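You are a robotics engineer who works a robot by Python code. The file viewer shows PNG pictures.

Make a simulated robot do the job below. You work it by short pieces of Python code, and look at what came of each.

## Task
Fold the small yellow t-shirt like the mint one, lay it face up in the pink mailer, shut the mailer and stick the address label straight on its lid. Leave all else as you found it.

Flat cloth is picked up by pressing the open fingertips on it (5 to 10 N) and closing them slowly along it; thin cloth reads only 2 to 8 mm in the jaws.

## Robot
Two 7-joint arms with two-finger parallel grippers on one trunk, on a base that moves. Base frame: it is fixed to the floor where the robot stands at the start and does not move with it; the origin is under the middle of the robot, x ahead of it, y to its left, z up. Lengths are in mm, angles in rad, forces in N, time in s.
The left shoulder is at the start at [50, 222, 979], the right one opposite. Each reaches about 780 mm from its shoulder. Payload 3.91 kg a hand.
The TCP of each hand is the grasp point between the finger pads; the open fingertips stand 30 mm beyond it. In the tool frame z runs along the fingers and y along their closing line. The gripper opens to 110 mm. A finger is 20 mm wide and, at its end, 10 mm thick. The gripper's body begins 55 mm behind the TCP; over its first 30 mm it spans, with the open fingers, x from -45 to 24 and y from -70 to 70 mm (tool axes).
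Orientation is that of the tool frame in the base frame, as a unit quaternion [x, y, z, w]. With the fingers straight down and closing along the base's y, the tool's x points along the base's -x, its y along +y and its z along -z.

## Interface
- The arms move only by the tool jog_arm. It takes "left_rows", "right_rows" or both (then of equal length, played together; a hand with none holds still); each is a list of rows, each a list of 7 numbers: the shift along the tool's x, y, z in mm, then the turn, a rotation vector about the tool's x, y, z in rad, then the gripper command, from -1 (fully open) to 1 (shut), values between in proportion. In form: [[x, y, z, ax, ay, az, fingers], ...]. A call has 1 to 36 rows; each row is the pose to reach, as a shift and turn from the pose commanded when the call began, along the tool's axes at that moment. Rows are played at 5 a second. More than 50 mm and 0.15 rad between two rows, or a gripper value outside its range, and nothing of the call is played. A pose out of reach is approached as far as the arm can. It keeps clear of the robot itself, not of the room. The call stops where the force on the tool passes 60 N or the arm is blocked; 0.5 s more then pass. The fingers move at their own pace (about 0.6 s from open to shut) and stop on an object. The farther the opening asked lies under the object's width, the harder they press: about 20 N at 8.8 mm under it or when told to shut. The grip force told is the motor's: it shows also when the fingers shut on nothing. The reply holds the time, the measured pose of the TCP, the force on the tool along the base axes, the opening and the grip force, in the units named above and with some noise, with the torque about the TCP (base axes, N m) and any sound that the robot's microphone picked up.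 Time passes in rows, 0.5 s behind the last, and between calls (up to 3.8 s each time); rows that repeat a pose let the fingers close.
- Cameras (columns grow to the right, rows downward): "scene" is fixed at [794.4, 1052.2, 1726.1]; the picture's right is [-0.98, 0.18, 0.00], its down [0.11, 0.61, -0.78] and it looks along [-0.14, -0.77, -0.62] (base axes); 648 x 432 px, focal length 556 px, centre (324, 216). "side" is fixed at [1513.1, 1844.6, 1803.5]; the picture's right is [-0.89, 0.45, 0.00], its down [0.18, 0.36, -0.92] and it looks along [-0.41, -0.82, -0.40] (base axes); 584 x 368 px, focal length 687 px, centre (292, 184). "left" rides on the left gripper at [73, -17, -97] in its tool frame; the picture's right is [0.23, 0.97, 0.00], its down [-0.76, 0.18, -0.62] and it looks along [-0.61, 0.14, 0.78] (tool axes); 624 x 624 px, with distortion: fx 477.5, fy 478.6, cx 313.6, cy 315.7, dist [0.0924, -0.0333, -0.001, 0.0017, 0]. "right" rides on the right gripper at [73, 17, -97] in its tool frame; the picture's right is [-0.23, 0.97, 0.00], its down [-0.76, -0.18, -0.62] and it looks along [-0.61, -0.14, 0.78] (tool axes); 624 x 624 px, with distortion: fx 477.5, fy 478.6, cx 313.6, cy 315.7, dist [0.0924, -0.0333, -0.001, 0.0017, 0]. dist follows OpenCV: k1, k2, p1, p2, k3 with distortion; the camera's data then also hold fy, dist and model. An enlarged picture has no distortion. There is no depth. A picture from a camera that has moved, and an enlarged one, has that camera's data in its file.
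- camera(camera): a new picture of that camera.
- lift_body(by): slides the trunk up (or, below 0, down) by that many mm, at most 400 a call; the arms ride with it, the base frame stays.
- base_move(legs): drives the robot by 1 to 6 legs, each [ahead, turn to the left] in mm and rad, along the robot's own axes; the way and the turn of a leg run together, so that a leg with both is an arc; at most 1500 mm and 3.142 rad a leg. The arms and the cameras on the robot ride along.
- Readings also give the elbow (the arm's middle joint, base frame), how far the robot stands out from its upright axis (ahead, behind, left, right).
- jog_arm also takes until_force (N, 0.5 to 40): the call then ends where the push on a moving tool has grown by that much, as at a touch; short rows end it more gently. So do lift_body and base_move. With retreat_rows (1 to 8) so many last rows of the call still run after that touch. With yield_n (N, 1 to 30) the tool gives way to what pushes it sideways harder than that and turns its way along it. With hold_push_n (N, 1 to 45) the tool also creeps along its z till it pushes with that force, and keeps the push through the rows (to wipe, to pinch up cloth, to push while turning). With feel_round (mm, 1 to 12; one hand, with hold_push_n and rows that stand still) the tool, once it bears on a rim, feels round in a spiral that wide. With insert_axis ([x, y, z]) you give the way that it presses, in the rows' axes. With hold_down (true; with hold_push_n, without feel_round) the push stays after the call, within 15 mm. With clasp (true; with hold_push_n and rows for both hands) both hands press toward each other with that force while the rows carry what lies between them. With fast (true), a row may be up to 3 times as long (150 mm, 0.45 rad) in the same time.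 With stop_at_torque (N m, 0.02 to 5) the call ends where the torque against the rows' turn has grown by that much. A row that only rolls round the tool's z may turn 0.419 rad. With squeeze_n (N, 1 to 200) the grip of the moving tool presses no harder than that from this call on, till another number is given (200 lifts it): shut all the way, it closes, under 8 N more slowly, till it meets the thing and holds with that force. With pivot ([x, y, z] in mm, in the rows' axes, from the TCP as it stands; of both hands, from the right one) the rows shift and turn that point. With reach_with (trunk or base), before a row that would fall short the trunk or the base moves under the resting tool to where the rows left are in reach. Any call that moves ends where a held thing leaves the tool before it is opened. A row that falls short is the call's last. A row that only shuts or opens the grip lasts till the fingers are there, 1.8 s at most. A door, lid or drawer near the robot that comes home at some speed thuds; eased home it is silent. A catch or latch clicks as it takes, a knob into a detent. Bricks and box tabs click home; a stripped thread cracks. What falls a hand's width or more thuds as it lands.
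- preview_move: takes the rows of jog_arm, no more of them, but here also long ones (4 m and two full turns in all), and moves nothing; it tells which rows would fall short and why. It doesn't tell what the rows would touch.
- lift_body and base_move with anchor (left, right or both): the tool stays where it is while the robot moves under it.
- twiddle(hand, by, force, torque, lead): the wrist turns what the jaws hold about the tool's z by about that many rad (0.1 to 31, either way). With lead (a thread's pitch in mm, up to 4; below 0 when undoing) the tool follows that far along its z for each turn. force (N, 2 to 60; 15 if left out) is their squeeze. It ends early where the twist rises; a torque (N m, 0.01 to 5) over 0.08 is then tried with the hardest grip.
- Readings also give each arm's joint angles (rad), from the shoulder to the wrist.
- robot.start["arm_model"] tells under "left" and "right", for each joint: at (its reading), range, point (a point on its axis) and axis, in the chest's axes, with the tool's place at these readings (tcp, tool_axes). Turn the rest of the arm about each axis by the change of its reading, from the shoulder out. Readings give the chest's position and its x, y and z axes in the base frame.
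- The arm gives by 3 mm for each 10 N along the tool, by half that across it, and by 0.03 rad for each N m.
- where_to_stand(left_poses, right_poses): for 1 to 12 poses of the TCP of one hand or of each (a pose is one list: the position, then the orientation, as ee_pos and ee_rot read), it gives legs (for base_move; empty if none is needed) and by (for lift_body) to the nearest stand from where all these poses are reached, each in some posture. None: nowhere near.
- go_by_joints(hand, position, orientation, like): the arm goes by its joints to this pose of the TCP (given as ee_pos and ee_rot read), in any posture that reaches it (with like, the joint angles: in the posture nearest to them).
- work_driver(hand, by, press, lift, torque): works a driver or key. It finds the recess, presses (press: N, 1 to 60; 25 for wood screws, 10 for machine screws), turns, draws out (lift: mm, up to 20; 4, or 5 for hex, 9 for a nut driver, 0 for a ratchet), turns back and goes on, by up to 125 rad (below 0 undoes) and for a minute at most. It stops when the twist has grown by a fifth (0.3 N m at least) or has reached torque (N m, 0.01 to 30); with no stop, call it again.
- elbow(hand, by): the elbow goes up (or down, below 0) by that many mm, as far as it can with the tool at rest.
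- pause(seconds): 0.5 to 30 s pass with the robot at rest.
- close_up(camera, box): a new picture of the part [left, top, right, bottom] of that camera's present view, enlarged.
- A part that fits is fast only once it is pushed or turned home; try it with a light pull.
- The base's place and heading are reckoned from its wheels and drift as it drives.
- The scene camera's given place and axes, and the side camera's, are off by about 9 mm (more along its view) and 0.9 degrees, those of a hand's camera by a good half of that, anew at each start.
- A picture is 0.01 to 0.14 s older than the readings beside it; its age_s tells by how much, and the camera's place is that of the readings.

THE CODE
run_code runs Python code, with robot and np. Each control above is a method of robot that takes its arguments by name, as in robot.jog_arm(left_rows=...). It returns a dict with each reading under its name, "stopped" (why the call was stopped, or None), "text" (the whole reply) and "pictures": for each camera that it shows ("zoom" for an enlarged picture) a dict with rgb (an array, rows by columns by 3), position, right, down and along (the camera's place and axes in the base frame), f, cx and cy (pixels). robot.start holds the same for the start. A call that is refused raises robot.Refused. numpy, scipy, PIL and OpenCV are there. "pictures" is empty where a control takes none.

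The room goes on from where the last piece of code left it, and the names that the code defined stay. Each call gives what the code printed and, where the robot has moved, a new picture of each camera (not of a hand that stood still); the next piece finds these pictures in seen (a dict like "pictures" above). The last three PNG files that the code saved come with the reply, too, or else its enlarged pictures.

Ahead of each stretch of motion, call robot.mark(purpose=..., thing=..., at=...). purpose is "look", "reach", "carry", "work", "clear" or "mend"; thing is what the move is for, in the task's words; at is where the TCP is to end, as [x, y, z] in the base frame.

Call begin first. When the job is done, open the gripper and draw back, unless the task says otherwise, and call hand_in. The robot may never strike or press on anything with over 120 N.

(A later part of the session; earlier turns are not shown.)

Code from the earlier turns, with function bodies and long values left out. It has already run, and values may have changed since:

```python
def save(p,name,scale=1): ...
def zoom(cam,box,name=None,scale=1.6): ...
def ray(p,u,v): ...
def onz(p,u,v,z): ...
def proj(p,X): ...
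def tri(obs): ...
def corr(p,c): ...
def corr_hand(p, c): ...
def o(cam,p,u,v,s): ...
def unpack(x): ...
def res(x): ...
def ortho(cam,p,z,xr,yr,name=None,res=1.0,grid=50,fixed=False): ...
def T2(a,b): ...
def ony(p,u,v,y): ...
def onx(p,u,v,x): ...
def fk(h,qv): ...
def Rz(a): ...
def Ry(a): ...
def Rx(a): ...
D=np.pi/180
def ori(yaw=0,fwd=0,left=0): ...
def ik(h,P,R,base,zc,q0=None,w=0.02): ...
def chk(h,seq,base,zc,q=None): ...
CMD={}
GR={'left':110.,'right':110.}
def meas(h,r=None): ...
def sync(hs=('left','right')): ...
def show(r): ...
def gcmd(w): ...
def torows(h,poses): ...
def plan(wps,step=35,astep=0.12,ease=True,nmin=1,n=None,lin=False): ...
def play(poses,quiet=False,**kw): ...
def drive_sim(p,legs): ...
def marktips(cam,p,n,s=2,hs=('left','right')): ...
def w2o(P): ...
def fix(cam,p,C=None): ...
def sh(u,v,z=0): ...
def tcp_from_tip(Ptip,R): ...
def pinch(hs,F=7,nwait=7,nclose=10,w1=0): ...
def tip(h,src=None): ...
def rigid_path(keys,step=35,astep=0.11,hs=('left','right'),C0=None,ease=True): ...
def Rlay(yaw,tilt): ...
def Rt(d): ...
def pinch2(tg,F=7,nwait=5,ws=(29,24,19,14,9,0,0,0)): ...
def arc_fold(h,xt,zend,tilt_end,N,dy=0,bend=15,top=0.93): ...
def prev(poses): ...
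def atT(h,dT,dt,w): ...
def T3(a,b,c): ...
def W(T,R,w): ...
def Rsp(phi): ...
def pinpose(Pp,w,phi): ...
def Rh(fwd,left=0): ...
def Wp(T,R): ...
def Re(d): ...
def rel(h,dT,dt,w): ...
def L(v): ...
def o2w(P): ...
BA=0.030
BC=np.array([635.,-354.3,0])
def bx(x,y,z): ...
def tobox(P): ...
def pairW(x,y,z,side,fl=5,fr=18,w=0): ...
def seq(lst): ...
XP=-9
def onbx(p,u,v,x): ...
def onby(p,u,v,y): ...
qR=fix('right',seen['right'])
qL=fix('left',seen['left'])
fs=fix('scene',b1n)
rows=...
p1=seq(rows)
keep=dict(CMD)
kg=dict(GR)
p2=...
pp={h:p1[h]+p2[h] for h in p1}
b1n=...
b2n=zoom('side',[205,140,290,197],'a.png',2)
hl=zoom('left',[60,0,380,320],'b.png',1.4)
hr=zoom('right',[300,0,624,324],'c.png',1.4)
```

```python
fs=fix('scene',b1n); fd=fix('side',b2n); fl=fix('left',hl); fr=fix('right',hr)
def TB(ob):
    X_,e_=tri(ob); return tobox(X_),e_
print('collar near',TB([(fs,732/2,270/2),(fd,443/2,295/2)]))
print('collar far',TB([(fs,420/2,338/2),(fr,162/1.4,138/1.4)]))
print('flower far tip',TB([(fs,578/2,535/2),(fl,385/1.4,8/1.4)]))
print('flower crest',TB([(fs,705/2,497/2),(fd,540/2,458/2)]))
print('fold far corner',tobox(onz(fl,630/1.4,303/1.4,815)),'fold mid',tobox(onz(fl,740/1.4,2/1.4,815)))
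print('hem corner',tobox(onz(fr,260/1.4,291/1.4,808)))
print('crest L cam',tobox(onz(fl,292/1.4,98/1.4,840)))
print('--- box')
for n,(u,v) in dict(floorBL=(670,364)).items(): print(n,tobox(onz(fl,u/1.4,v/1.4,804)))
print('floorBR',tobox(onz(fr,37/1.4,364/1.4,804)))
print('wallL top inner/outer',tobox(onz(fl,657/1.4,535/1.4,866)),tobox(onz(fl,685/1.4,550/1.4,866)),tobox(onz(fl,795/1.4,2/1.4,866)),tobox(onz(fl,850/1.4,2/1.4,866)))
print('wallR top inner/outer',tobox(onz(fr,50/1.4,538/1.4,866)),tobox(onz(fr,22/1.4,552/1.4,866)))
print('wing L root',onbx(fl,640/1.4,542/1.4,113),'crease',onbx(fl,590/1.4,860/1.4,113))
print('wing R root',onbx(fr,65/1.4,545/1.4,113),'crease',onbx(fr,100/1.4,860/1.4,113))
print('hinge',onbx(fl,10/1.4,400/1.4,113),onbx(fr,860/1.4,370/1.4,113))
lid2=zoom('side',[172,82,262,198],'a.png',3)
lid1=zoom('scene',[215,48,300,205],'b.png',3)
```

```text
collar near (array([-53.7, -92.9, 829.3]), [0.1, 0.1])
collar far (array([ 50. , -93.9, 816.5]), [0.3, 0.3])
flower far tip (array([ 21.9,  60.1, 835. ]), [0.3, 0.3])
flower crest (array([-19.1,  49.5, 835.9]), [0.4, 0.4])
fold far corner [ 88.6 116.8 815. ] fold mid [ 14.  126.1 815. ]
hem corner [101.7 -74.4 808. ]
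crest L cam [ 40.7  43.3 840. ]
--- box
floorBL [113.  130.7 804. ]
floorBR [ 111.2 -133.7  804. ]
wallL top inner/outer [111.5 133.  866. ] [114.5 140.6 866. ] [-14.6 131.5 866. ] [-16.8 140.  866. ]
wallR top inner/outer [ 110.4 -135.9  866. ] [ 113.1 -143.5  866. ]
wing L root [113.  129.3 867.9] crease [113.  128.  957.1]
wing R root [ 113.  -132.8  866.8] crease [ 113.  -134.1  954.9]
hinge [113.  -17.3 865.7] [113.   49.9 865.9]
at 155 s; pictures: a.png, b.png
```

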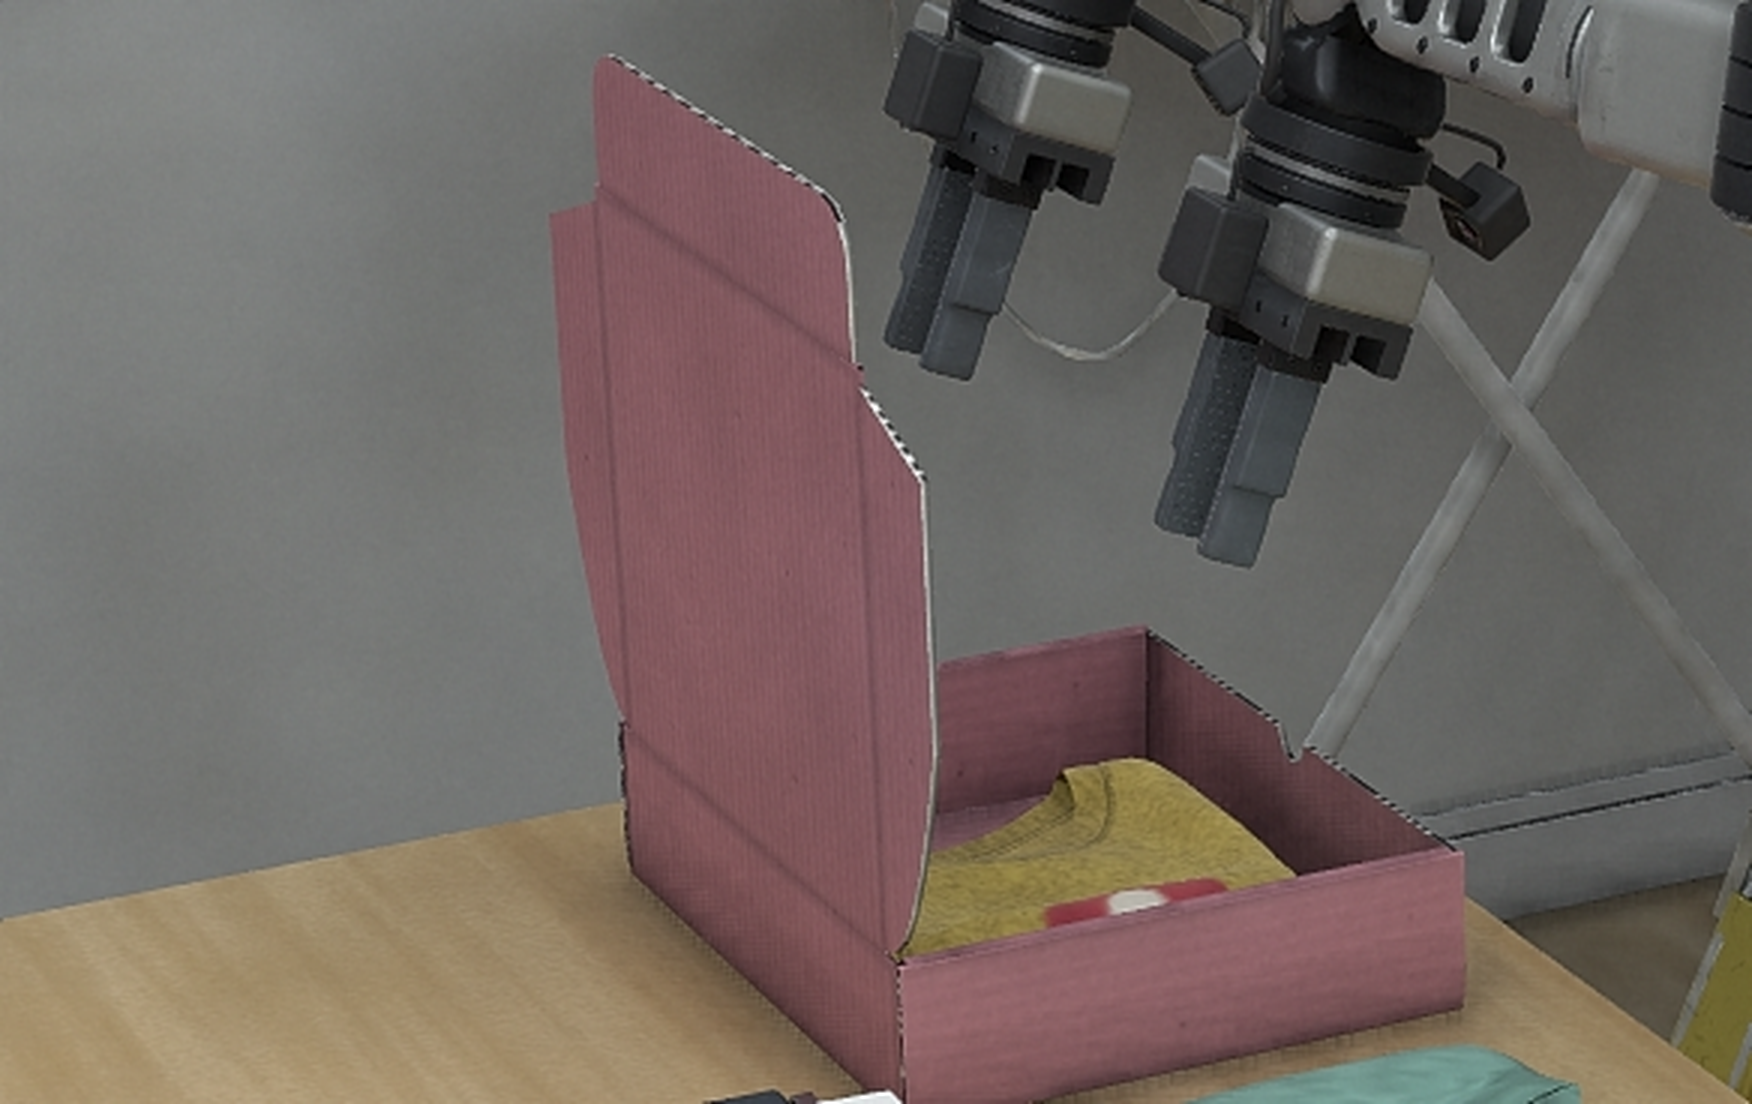

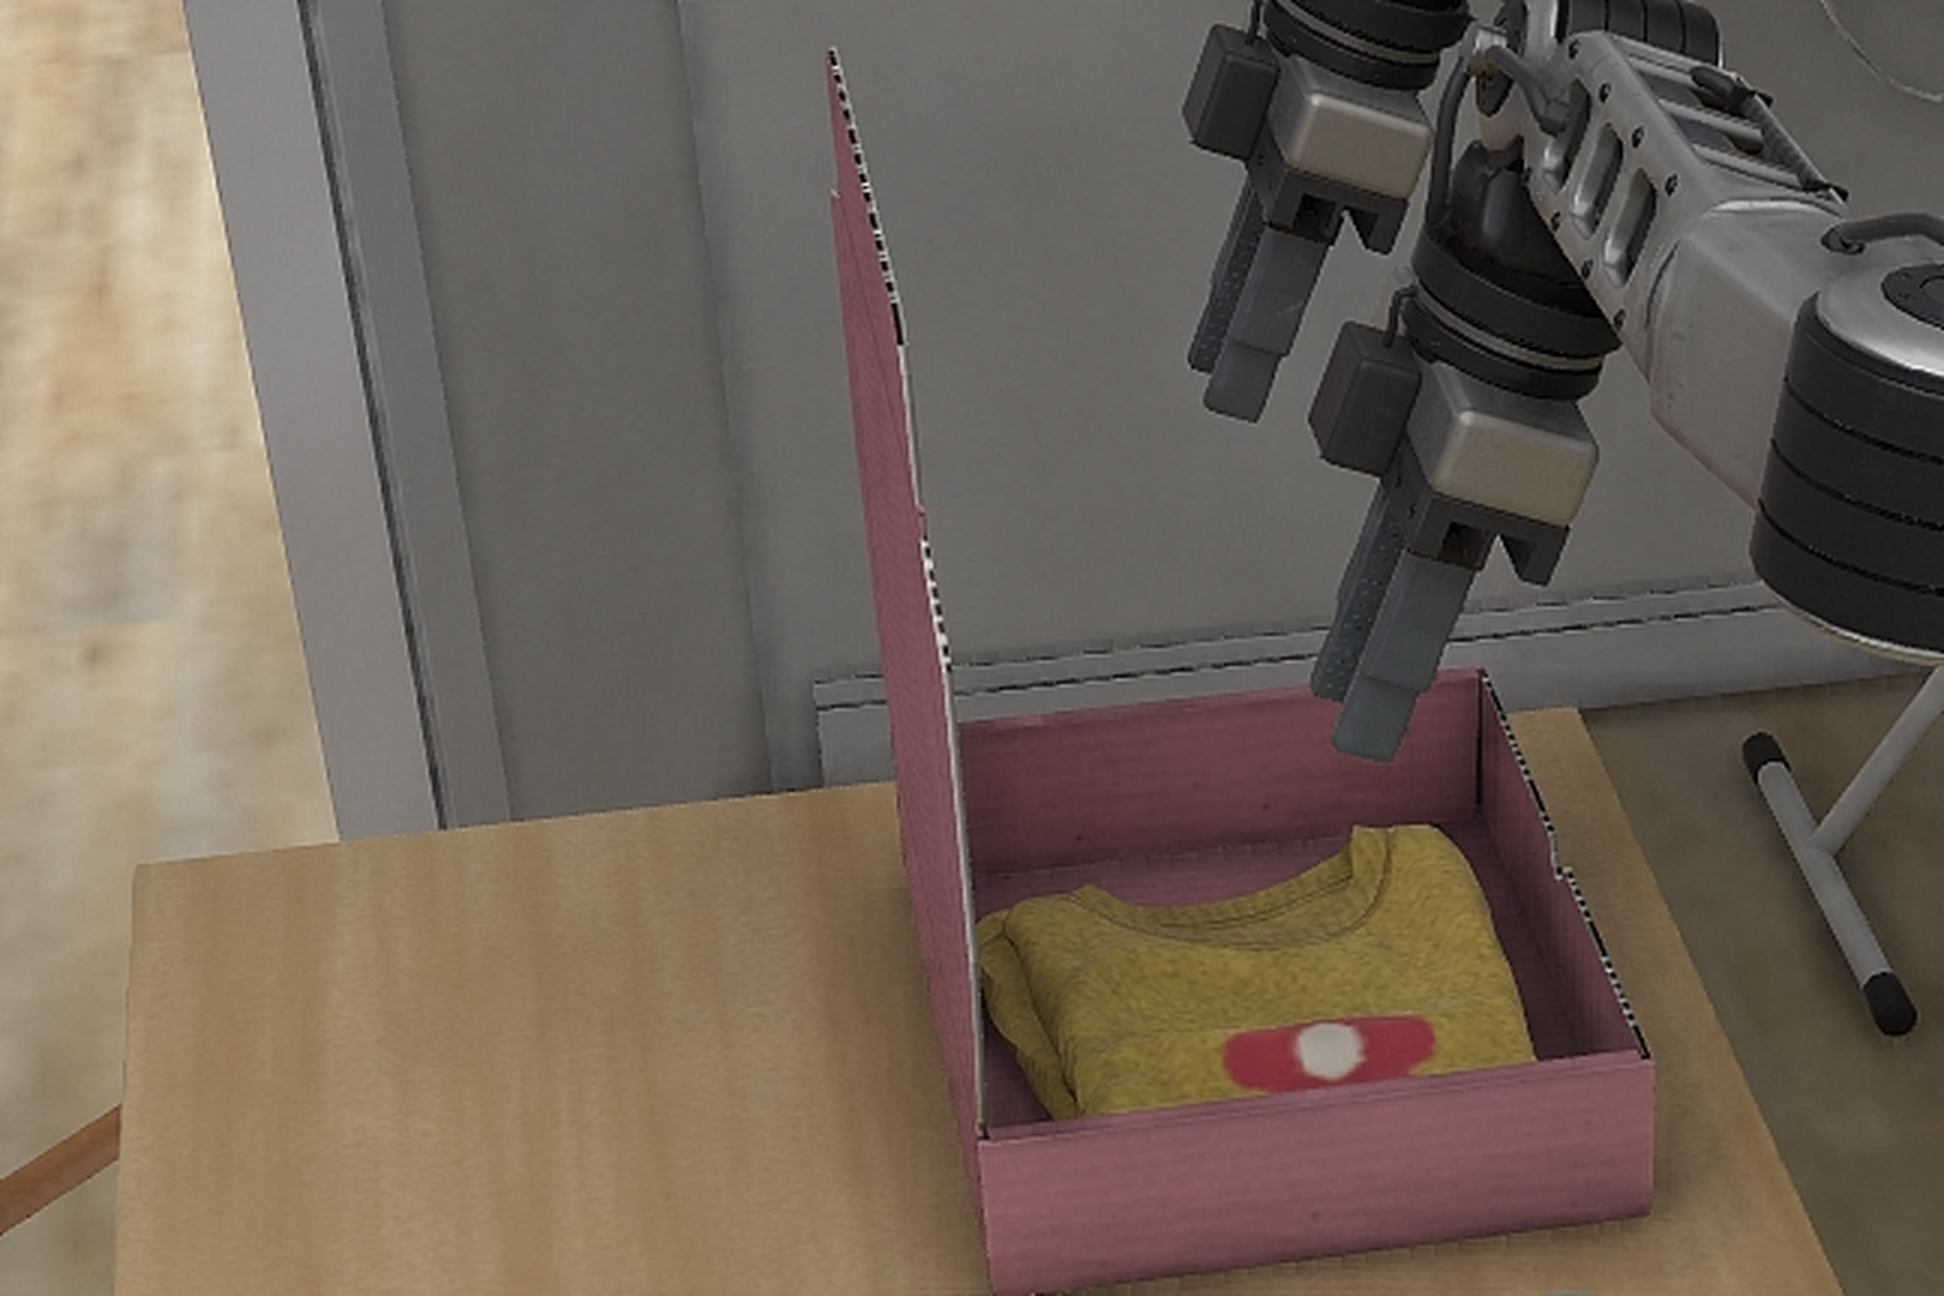

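```python
f2=fix('side',lid2); f1=fix('scene',lid1)
print('tuck L root',TB([(f1,920/3,513/3),(f2,860/3,369/3)]),'wing L top',TB([(f1,947/3,668/3),(f2,923/3,480/3)]),'tuck R root',TB([(f1,835/3,192/3),(f2,598/3,187/3)]))
for n,(u,v) in dict(tuckRtop=(610,57),tuckLtop=(822,188),tuckLside=(842,225),tuckLroot=(856,366),tuckRroot=(598,187),wingLroot=(860,390),wingLtop=(922,482),wingLmid=(932,740),wingLlow=(920,880),wingLlow2=(908,940),hingeL=(893,955),hingeR=(625,727),wingRtop=(552,215),wingRroot=(595,203),wingRmid=(567,460)).items():
    print(n,onbx(f2,u/3,v/3,115.5))
def pinY(Pp,w,dh,fwd=8):
    phi=min(14*D,np.arcsin(min(1,dh/(w+10))))
    R=Rz(BA)@ori(0,fwd,-phi/D); return (np.array(Pp,float)-R@[0,w/2+5,30],R,w)
pp=plan({'left':[pinY(bx(-8,100,900),12,6),pinY(bx(-8,100,819),12,6)]},step=26)
if prev(pp):
    robot.mark(purpose='work',thing='folded yellow t-shirt',at=[float(v) for v in pp['left'][-1][0]])
    r=play(pp,quiet=True)
    P,R=CMD['left']
    r=play({'left':[(P,R,12)]*7},hold_push_n=5)
```

```text
tuck L root (array([ 114.5,  128.6, 1089.5]), [0.3, 0.3]) wing L top (array([ 114.2,  180.6, 1064.2]), [0.4, 0.4]) tuck R root (array([ 117. , -119.5, 1090.4]), [0.8, 0.8])
tuckRtop [ 115.5 -102.2 1145.9]
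tuckLtop [ 115.5  104.7 1148.7]
tuckLside [ 115.5  121.6 1139.8]
tuckLroot [ 115.5  128.  1090.3]
tuckRroot [ 115.5 -124.8 1089.6]
wingLroot [ 115.5  130.6 1082.2]
wingLtop [ 115.5  183.2 1064.1]
wingLmid [115.5 181.5 968. ]
wingLlow [115.5 164.3 908.6]
wingLlow2 [115.5 150.2 880.1]
hingeL [115.5 135.2 868.5]
hingeR [ 115.5 -134.7  865.4]
wingRtop [ 115.5 -179.4 1064.1]
wingRroot [ 115.5 -129.3 1082.1]
wingRmid [ 115.5 -181.7  962.9]
rows 9 every row is in reach
t 159.2 stopped: None
left [ 620.  -258.8  847.4] F [-1.  -0.6  2.1] w 12.0 gf 0.0 q [1.37, 0.61, -1.78, 1.9, 1.2, -1.06, 1.42]
right [ 612.8 -479.7 1027.8] F [-0.2  0.4 -2.4] w 25.5 gf 0.0 q [1.94, 0.85, -1.8, 2.26, 1.4, -1.38, 1.4]
  | left_mean force: [-0.21, -0.32, 2.83]
  | right_mean force: [-0.02, 0.5, -2.44]
  | left joints allow a turn about the tool's z of: [4.538, -1.745]
  | robot x, y, heading: [213.5, -326.7, 0.009]
  | chest position: [213.0, -328.5, 1160.6]
at 159 s; pictures: scene, left, side
```

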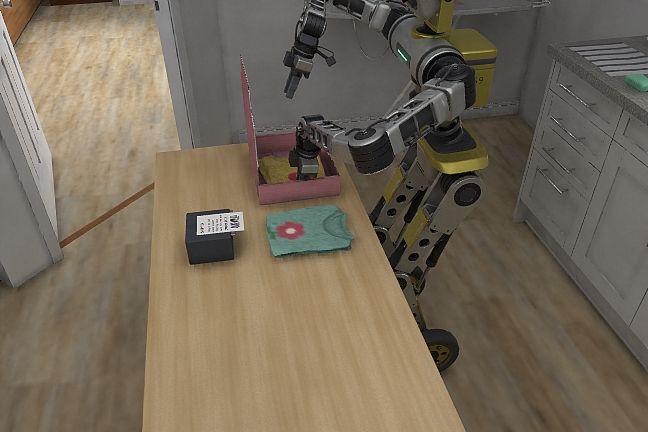

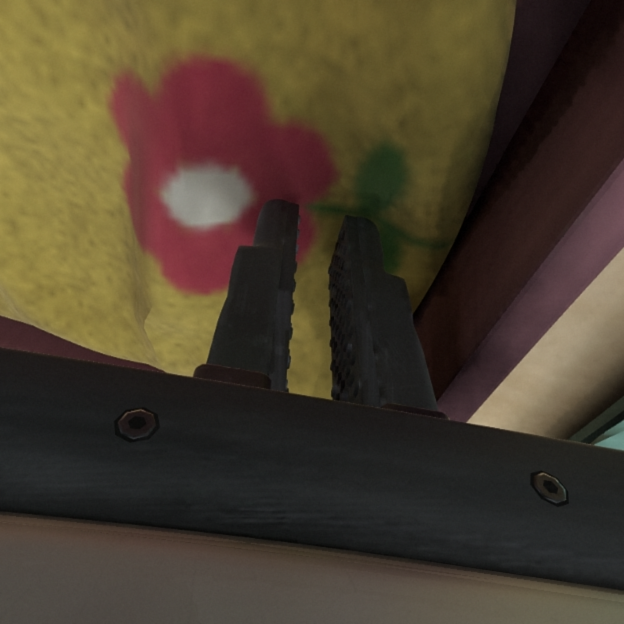

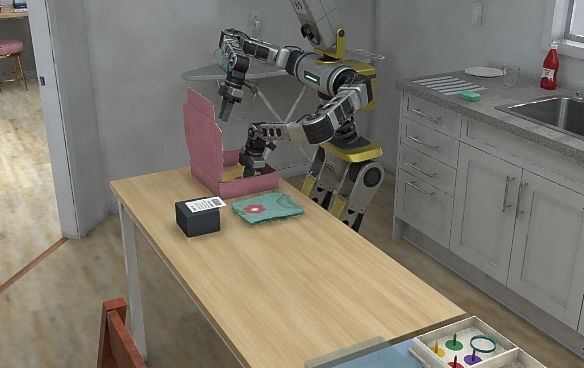

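```python
P,R=CMD['left']; Pp=P+R@[0,11,30]; print(tobox(Pp))
Pp=Pp+[0,0,-3.5]; nB=Rz(BA)@[0,1,0]
rows=[pinY(Pp,12,6)]*2
for w in (21,30,39,48,57,66,75,84,93,102,102):
    rows.append(pinY(Pp,w,7))
for s_ in (3,7,11,14): rows.append(pinY(Pp-nB*s_,102,6))
for s_ in (8,25,50,80): rows.append(pinY(Pp-nB*14+[0,0,s_],102,6))
pp={'left':rows}
if prev(pp):
    robot.mark(purpose='work',thing='folded yellow t-shirt',at=[float(v) for v in pp['left'][-5][0]])
    r=play(pp)
    b1n=zoom('scene',[235,120,355,210],'a.png',2)
```

```text
[ -8.   99.4 815.9]
rows 21 every row is in reach
t 163.8 stopped: None
left [ 621.1 -323.2  925.3] F [-0.7 -0.1 -0.2] w 102.3 gf 0.1 q [1.53, 0.31, -1.68, 1.8, 1.36, -1.4, 1.54]
right [ 612.7 -479.7 1027.9] F [-0.9  1.2 -1.5] w 25.5 gf 0.1 q [1.94, 0.85, -1.8, 2.26, 1.4, -1.38, 1.4]
  | left joints allow a turn about the tool's z of: [4.538, -1.745]
  | robot x, y, heading: [213.5, -326.7, 0.009]
  | chest position: [213.0, -328.5, 1160.6]
at 164 s; pictures: scene, left, side, a.png
```

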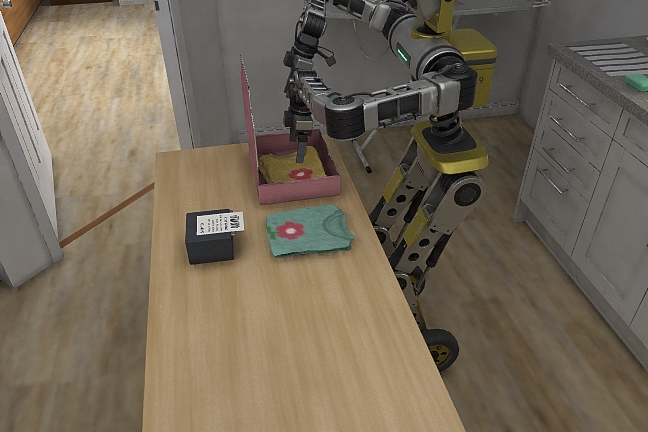

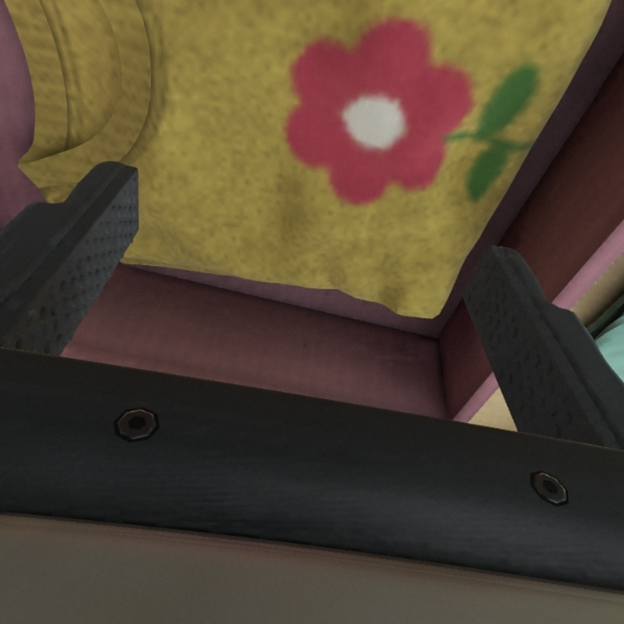

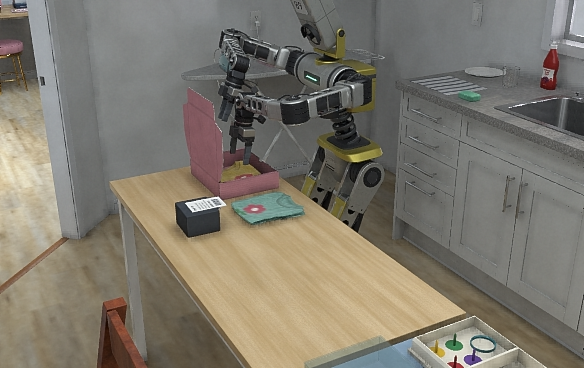

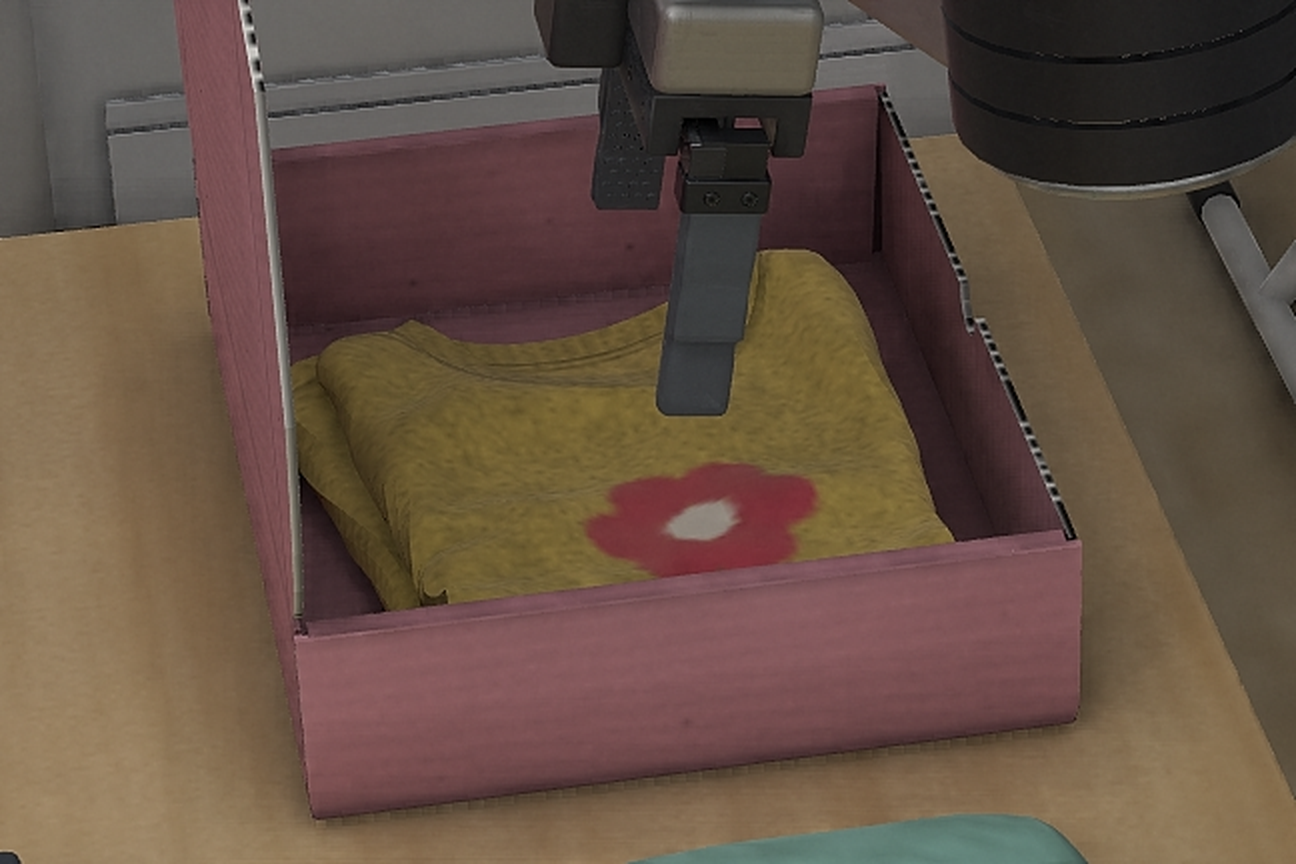

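```python
HX,HZ,YC,LL=114.,866.5,-1.,223.5
yh=np.array([0,1.,0])
def lidax(phi): f=phi*D; return np.array([-np.cos(f),0,np.sin(f)]),np.array([-np.sin(f),0,-np.cos(f)])
def frombox(T,Rb,w): return W(bx(*T),Rz(BA)@Rb,w)
def wingpose(s,th,phi=90,dd=125,r=24,beta=35,back=0,w=30,off=0):
    d,m=lidax(phi); t=th*D
    u=s*yh*np.cos(t)+m*np.sin(t); z=-(u*np.cos(beta*D)+d*np.sin(beta*D)); y=yh*np.sin(t)-s*m*np.cos(t)
    T=np.array([HX,YC+s*130,HZ])+d*dd+u*r-z*back+s*y*off
    return frombox(T,np.stack([np.cross(y,z),y,z],1),w)
def tuckpose(tau,phi=90,y0=-55,r=24,back=0,w=30,off=0):
    d,m=lidax(phi); t=tau*D
    u=d*np.cos(t)+m*np.sin(t); z=-u; y=m*np.cos(t)-d*np.sin(t)
    T=np.array([HX,y0,HZ])+d*LL+u*(r+back)-y*off
    return frombox(T,np.stack([np.cross(y,z),y,z],1),w)
def Wb(T,R,w): return frombox(np.array(T,float),R,w)
wp={'left':[Wb([-10,110,955],ori(-15,20),70),Wb([55,205,1005],Rz(-55*D)@ori(0,42),40),wingpose(1,0,back=62),wingpose(1,0,back=35),wingpose(1,0)],
    'right':[Wb([10,-110,1075],ori(25,18),30),Wb([62,-75,1165],ori(65,8),30),tuckpose(0,back=62),tuckpose(0,back=35),tuckpose(0)]}
pp=plan(wp,step=30,astep=.12)
prev(pp)
keep=dict(CMD)
full={'left':pp['left'][::2]+[wingpose(1,0)]*12,'right':pp['right'][::2]+[tuckpose(t) for t in np.linspace(10,130,12)]}
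prev(full)
```

```text
rows 21 every row is in reach
rows 23 every row is in reach
at 164 s; pictures: scene, side
```

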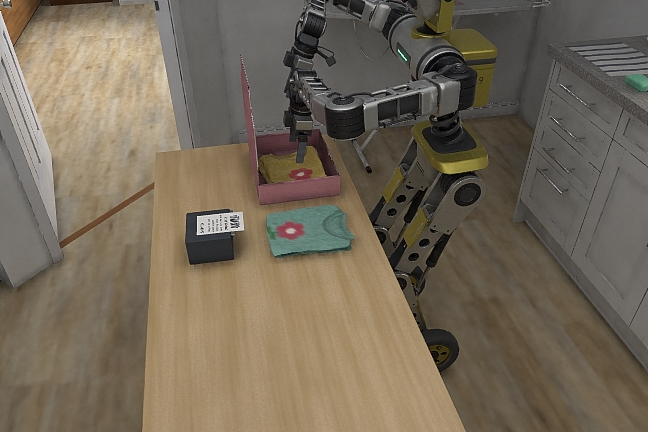

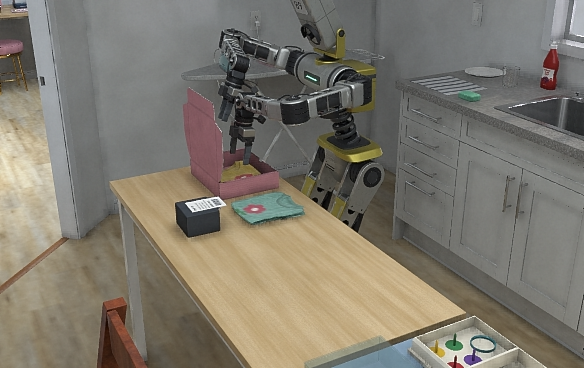

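```python
from scipy.spatial import cKDTree
def boxpts(x0,x1,y0,y1,z0,z1,st=4):
    g=[np.linspace(a,b,max(2,int(abs(b-a)/st)+1)) for a,b in((x0,x1),(y0,y1),(z0,z1))]
    G=np.stack(np.meshgrid(*g,indexing='ij'),-1)
    m=np.zeros(G.shape[:3],bool); m[[0,-1]]=1; m[:,[0,-1]]=1; m[:,:,[0,-1]]=1
    return G[m]
def handpts(h,w):
    cy=17 if h=='right' else -17
    f=[boxpts(-10,10,s*w/2,s*(w/2+10),0,30,3) for s in(1,-1)]+[boxpts(-11,11,s*w/2,s*(w/2+15),-55,0) for s in(1,-1)]
    b=[boxpts(-24,24,-60,60,-105,-55,6),boxpts(-47,-24,-20,20,-105,-55,6),boxpts(-45,45,-45,45,-235,-105,10),boxpts(58,90,cy-16,cy+16,-116,-82,6)]
    return np.vstack(f),np.vstack(b)
def mailerpts(phi=90,thL=0,thR=0,tau=0,st=3):
    d,m=lidax(phi); H=np.array([HX,YC,HZ]); out={}
    dd,yy=np.meshgrid(np.arange(0,LL+.1,st),np.arange(-130,130.1,st)); out['lid']=H+dd.reshape(-1,1)*d+yy.reshape(-1,1)*yh
    u=d*np.cos(tau*D)+m*np.sin(tau*D); rr,yy=np.meshgrid(np.arange(0,58,st),np.arange(-125,125.1,st)); out['tuck']=H+LL*d+rr.reshape(-1,1)*u+yy.reshape(-1,1)*yh
    dd,rr=np.meshgrid(np.arange(0,216,st),np.arange(0,53,st)); k=rr<=np.interp(dd,[0,2,13,42,101,197,215],[0,5,20,34,52,52,0]); dd=dd[k].reshape(-1,1); rr=rr[k].reshape(-1,1)
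    for s,th,n in((1,thL,'wingL'),(-1,thR,'wingR')): out[n]=H+s*130*yh+dd*d+rr*(s*yh*np.cos(th*D)+m*np.sin(th*D))
    out['walls']=np.vstack([boxpts(-115.5,-112.5,-141,139,801,865,st),boxpts(112.5,115.5,-141,139,801,866,st),boxpts(-115,115,131,140,801,866,st),boxpts(-115,115,-143,-134,801,866,st)])
    return {k:cKDTree(BC+v@Rz(BA).T) for k,v in out.items()}
def clear(poses,M,every=1):
    for h in poses:
        res={}
        for i,(P,R,w) in list(enumerate(poses[h]))[::every]:
            Mi=M(i) if callable(M) else M
            for nm,pts_ in zip(('fing','body'),handpts(h,w)):
                X_=P+pts_@R.T
                for k,t in Mi.items():
                    d_=t.query(X_,distance_upper_bound=40)[0].min()
                    if d_<res.get((nm,k),(40,0))[0]: res[(nm,k)]=(round(float(d_),1),i)
                zt=X_[:,2].min()-801
                if zt<res.get((nm,'table'),(40,0))[0]: res[(nm,'table')]=(round(float(zt),1),i)
        print(h,res)
clear(pp,mailerpts())
```

```text
left {('fing', 'wingL'): (15.0, 18), ('fing', 'lid'): (25.2, 20), ('body', 'wingL'): (22.9, 20)}
right {('fing', 'tuck'): (15.0, 18), ('fing', 'lid'): (29.6, 20)}
at 164 s; pictures: none, as the robot has not moved
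```

```python
robot.mark(purpose='reach',thing='pink mailer',at=[float(v) for v in pp['right'][-1][0]])
r=play(pp)
```

```text
t 168.4 stopped: None
left [ 743.3 -174.  1008.4] F [0.4 0.3 1.5] w 29.4 gf 0.0 q [1.38, 0.81, -1.41, 1.31, 2.34, -1.15, -1.27]
right [ 750.5 -405.3 1144. ] F [-1.5 -0.3 -0.4] w 28.5 gf 0.1 q [1.93, 0.22, -1.6, 0.98, 1.84, -1.8, -0.8]
  | left joints allow a turn about the tool's z of: [1.745, -4.538]
  | right joints allow a turn about the tool's z of: [3.84, -2.094]
  | robot x, y, heading: [213.5, -326.7, 0.009]
  | chest position: [213.1, -328.5, 1161.6]
at 168 s; pictures: scene, right, left, side
```

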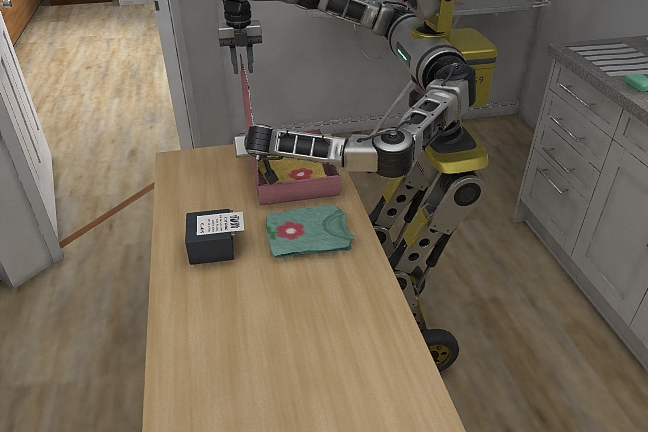

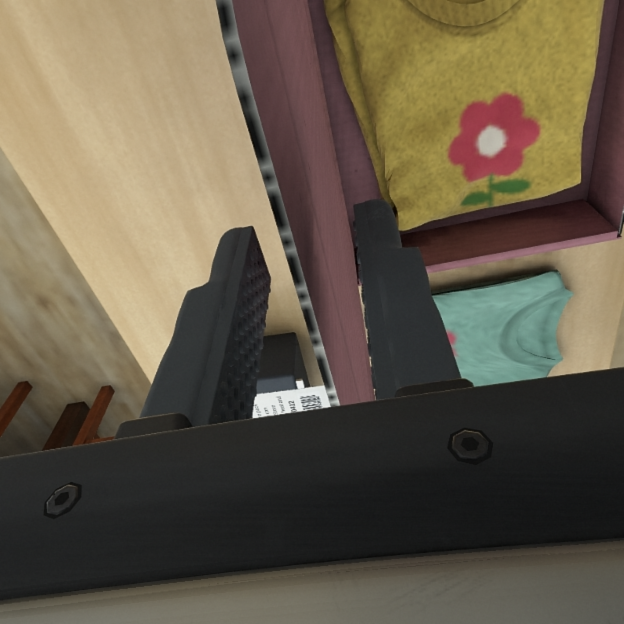

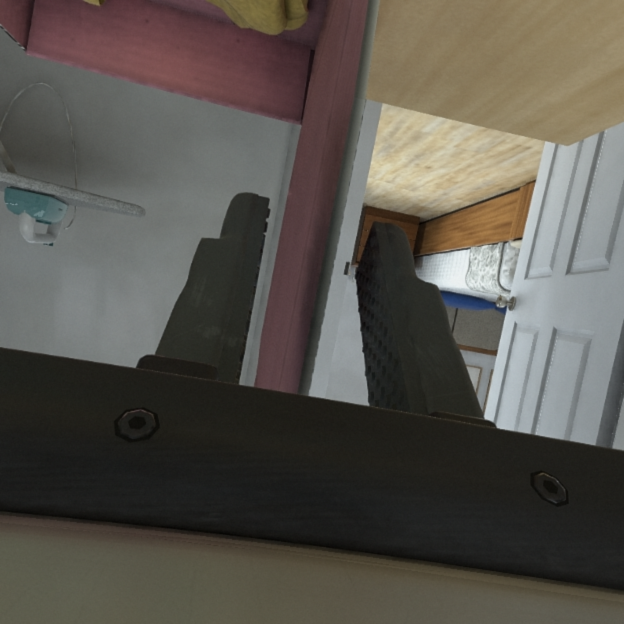

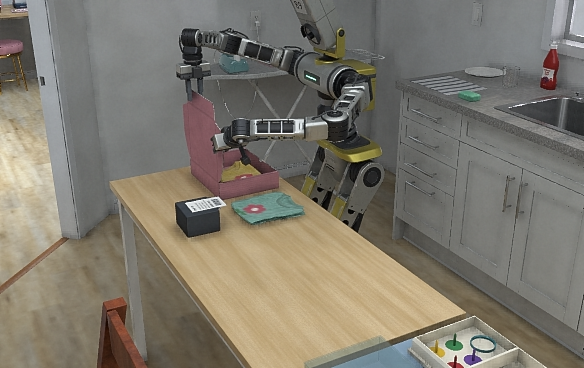

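```python
qR=fix('right',seen['right']); qL=fix('left',seen['left'])
for u,v in[(227,20),(274,200),(328,385)]: print('tuck edge',tobox(onz(qR,u,v,1147.5)))
for u,v in[(373,20),(340,200),(307,385)]: print('wing edge',onby(qL,u,v,182))
def orthobox(cam,p,z,xr,yr,name,res=.35,grid=25):
    q=dict(fix(cam,p)); q['position']=tobox(q['position'])
    for k in('right','down','along'): q[k]=Rz(-BA)@q[k]
    return ortho(cam,p if False else {**q,'rgb':p['rgb']},z,xr,yr,name,res=res,grid=grid,fixed=True)
orthobox('right',seen['right'],822,(-130,130),(-150,400),'a.png',res=.45)
print('FL top',tobox(onz(qR,621,237,865)))
```

```text
tuck edge [ 113.8 -117.9 1147.5]
tuck edge [ 114.9  -86.  1147.5]
tuck edge [ 115.4  -28.4 1147.5]
wing edge [114.1 182.  940.8]
wing edge [114.4 182.  982.2]
wing edge [ 114.9  182.  1028.5]
FL top [-114.9  140.7  865. ]
at 168 s; pictures: a.png
```

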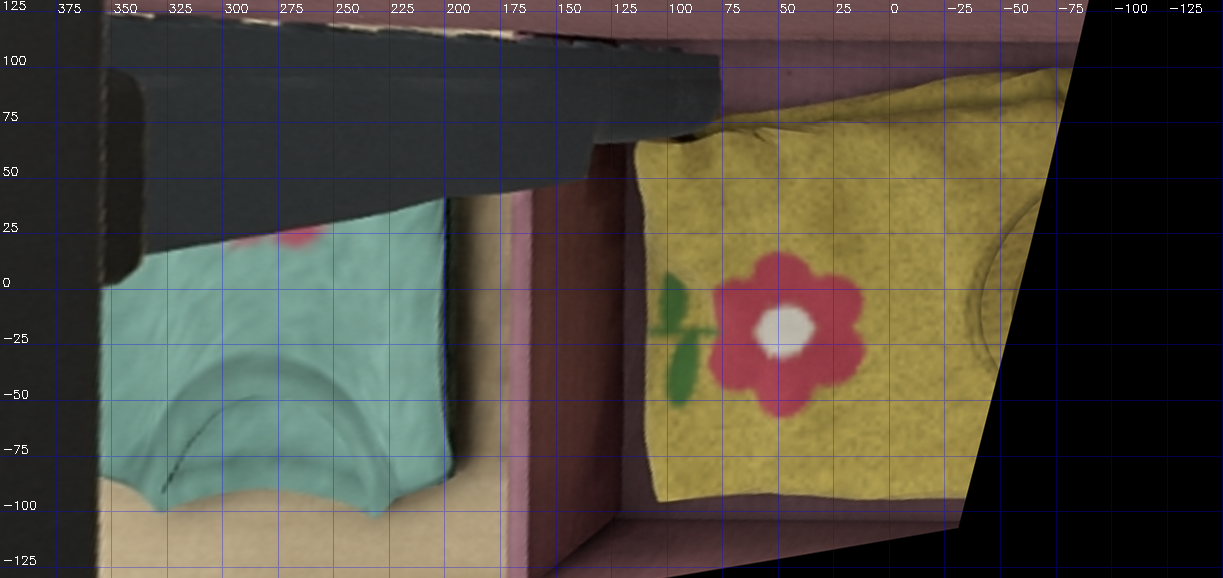

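```python
taus=[0,0,0,2,6,12,19,26,33,40,47,54,61,68,75,82,89,95,100,104,106]
pp={'left':[wingpose(1,0,w=6)]*len(taus),'right':[tuckpose(t,w=6) for t in taus]}
clear({'right':pp['right'][-1:]},mailerpts(tau=100))
robot.mark(purpose='work',thing='pink mailer',at=[float(v) for v in pp['right'][-1][0]])
r=play(pp)
print(r['text'])
t1=zoom('scene',[215,40,365,205],'a.png',2)
```

```text
right {('fing', 'lid'): (19.5, 0), ('fing', 'tuck'): (0.2, 0)}
t 172.7 stopped: stopped in row 16 (right hand): the held thing left the tool; the commanded pose is now the measured one
left [ 743.4 -172.5 1008.5] F [0.8 0.8 0.2] w 6.0 gf 2.1 q [1.38, 0.81, -1.41, 1.31, 2.34, -1.15, -1.28]
right [ 696.  -407.  1103.1] F [-1.2 -0.3  0.6] w 8.1 gf 3.1 q [1.87, 0.54, -1.98, 2.28, 0.22, -1.6, 0.37]
  | left joints allow a turn about the tool's z of: [1.745, -4.538]
  | right joints allow a turn about the tool's z of: [4.189, -4.014]
  | robot x, y, heading: [213.5, -326.7, 0.009]
  | chest position: [212.8, -328.5, 1161.2]
  | stopped in row 16 (right hand): the held thing left the tool; the commanded pose is now the measured one
time: 172.7
left_ee_pos: [743.4, -172.5, 1008.5]
left_ee_rot: [0.618, 0.635, -0.322, 0.333]
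left_wrist_force: [0.8, 0.8, 0.2]
left_torque: [0.15, 0.08, -0.16]
left_grip_width: 6.0
left_gripper_force: 2.1
left_joint angles: [1.382, 0.812, -1.412, 1.312, 2.342, -1.15, -1.276]
left_elbow: [474.0, 99.0, 1123.0]
right_ee_pos: [696.0, -407.0, 1103.1]
right_ee_rot: [0.546, -0.531, 0.45, -0.466]
right_wrist_force: [-1.2, -0.3, 0.6]
right_torque: [-0.04, -0.19, -0.35]
right_grip_width: 8.1
right_gripper_force: 3.1
right_joint angles: [1.874, 0.536, -1.979, 2.281, 0.223, -1.6, 0.37]
right_elbow: [522.0, -684.0, 1233.0]
left joints allow a turn about the tool's z of: [1.745, -4.538]
right joints allow a turn about the tool's z of: [4.189, -4.014]
trunk travel left (down, up): [-403.0, 79.0]
robot x, y, heading: [213.5, -326.7, 0.009]
stands out: [590.0, 290.0, 490.0, 420.0]
chest position: [212.8, -328.5, 1161.2]
chest axes: [[0.9999, 0.0111, 0.0003], [-0.0111, 0.9999, 0.0], [-0.0003, 0.0, 1.0]]
stopped in row 16 (right hand): the held thing left the tool; the commanded pose is now the measured one
at 173 s; pictures: scene, right, left, side, a.png
```

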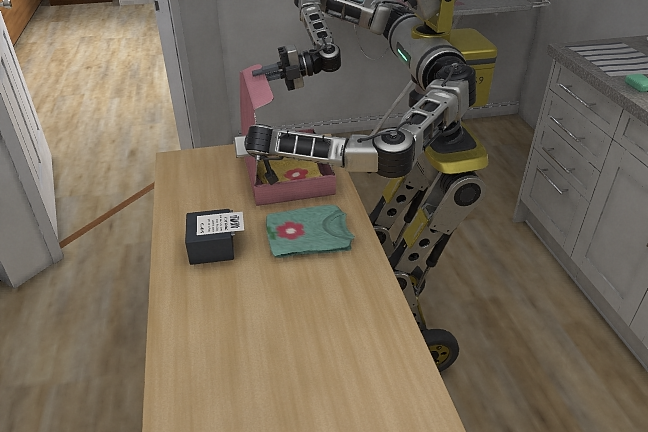

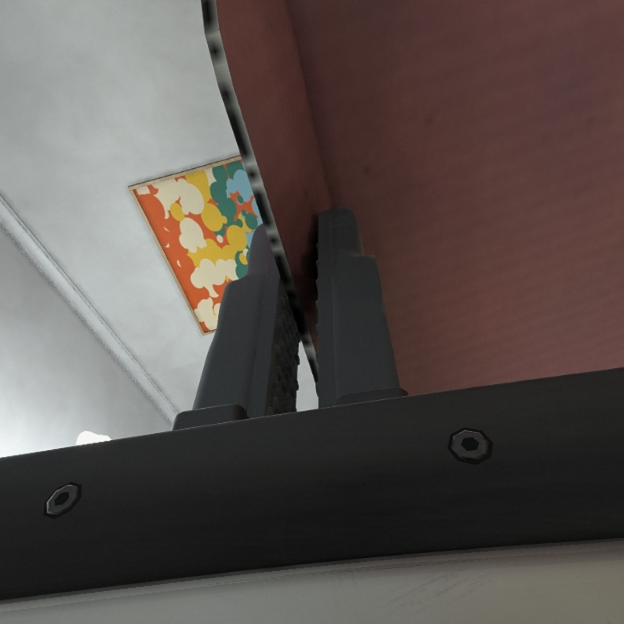

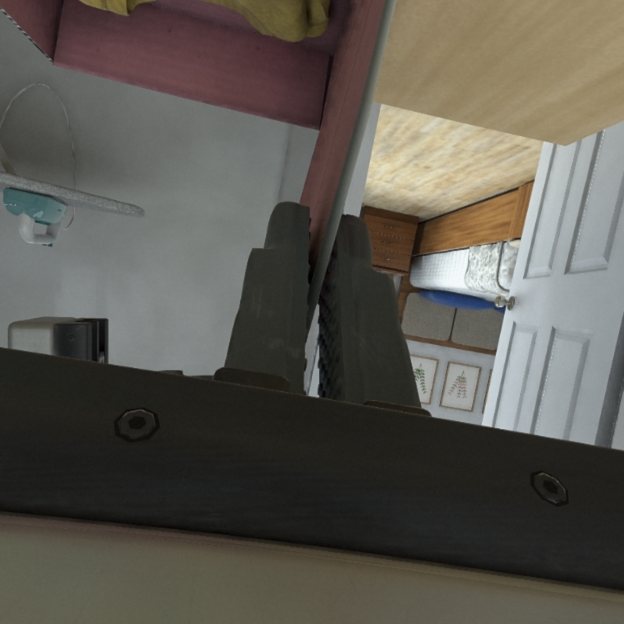

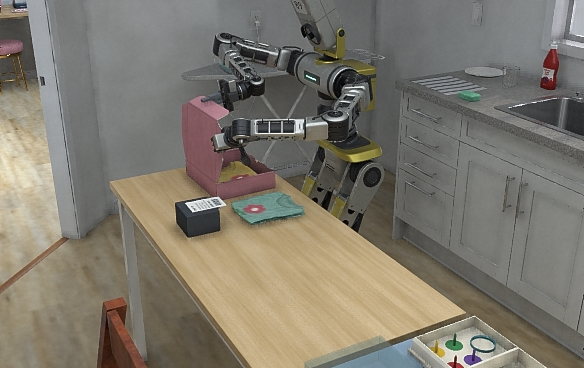

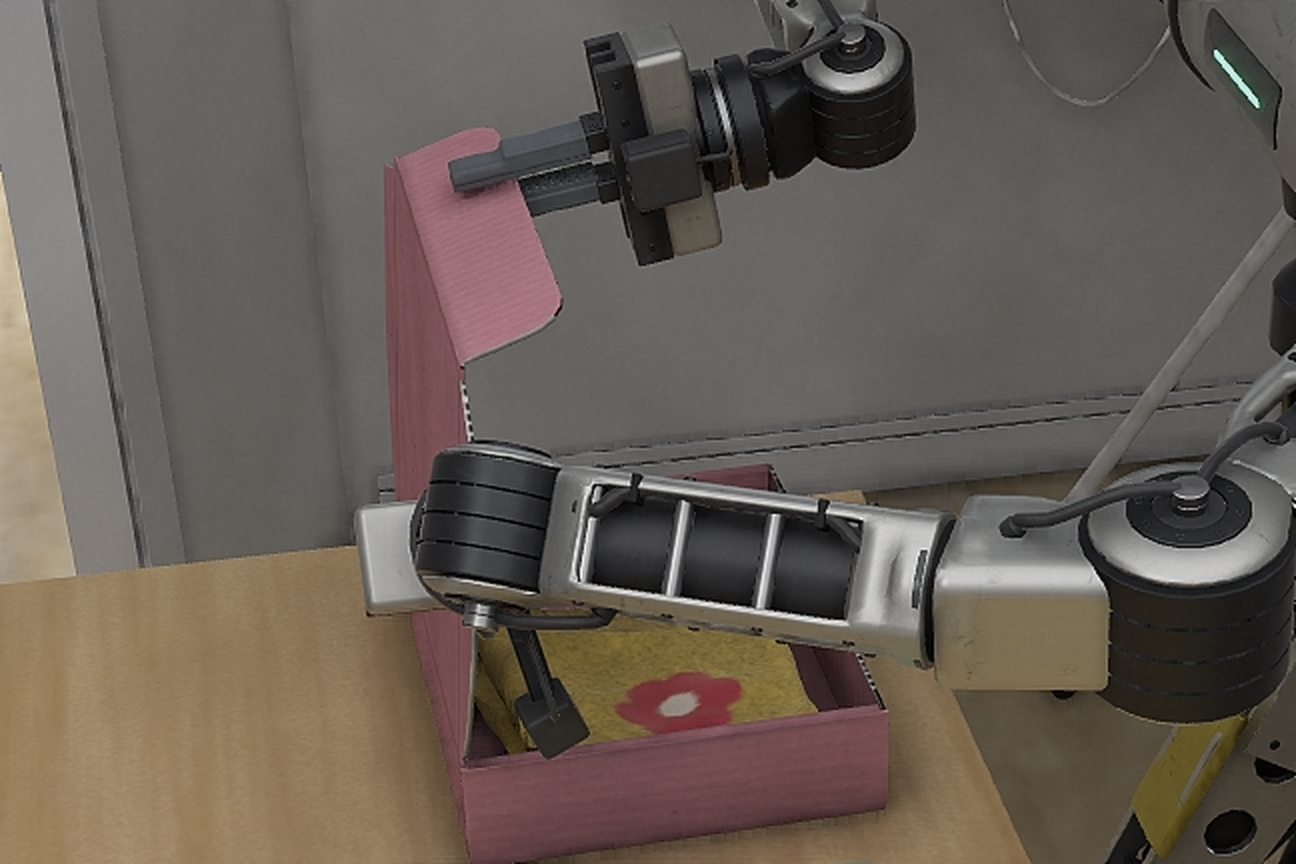

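```python
c1=zoom('scene',[245,120,355,215],'a.png',2)
c2=zoom('side',[175,85,295,205],'b.png',2)
```

```text
at 173 s; pictures: a.png, b.png
```

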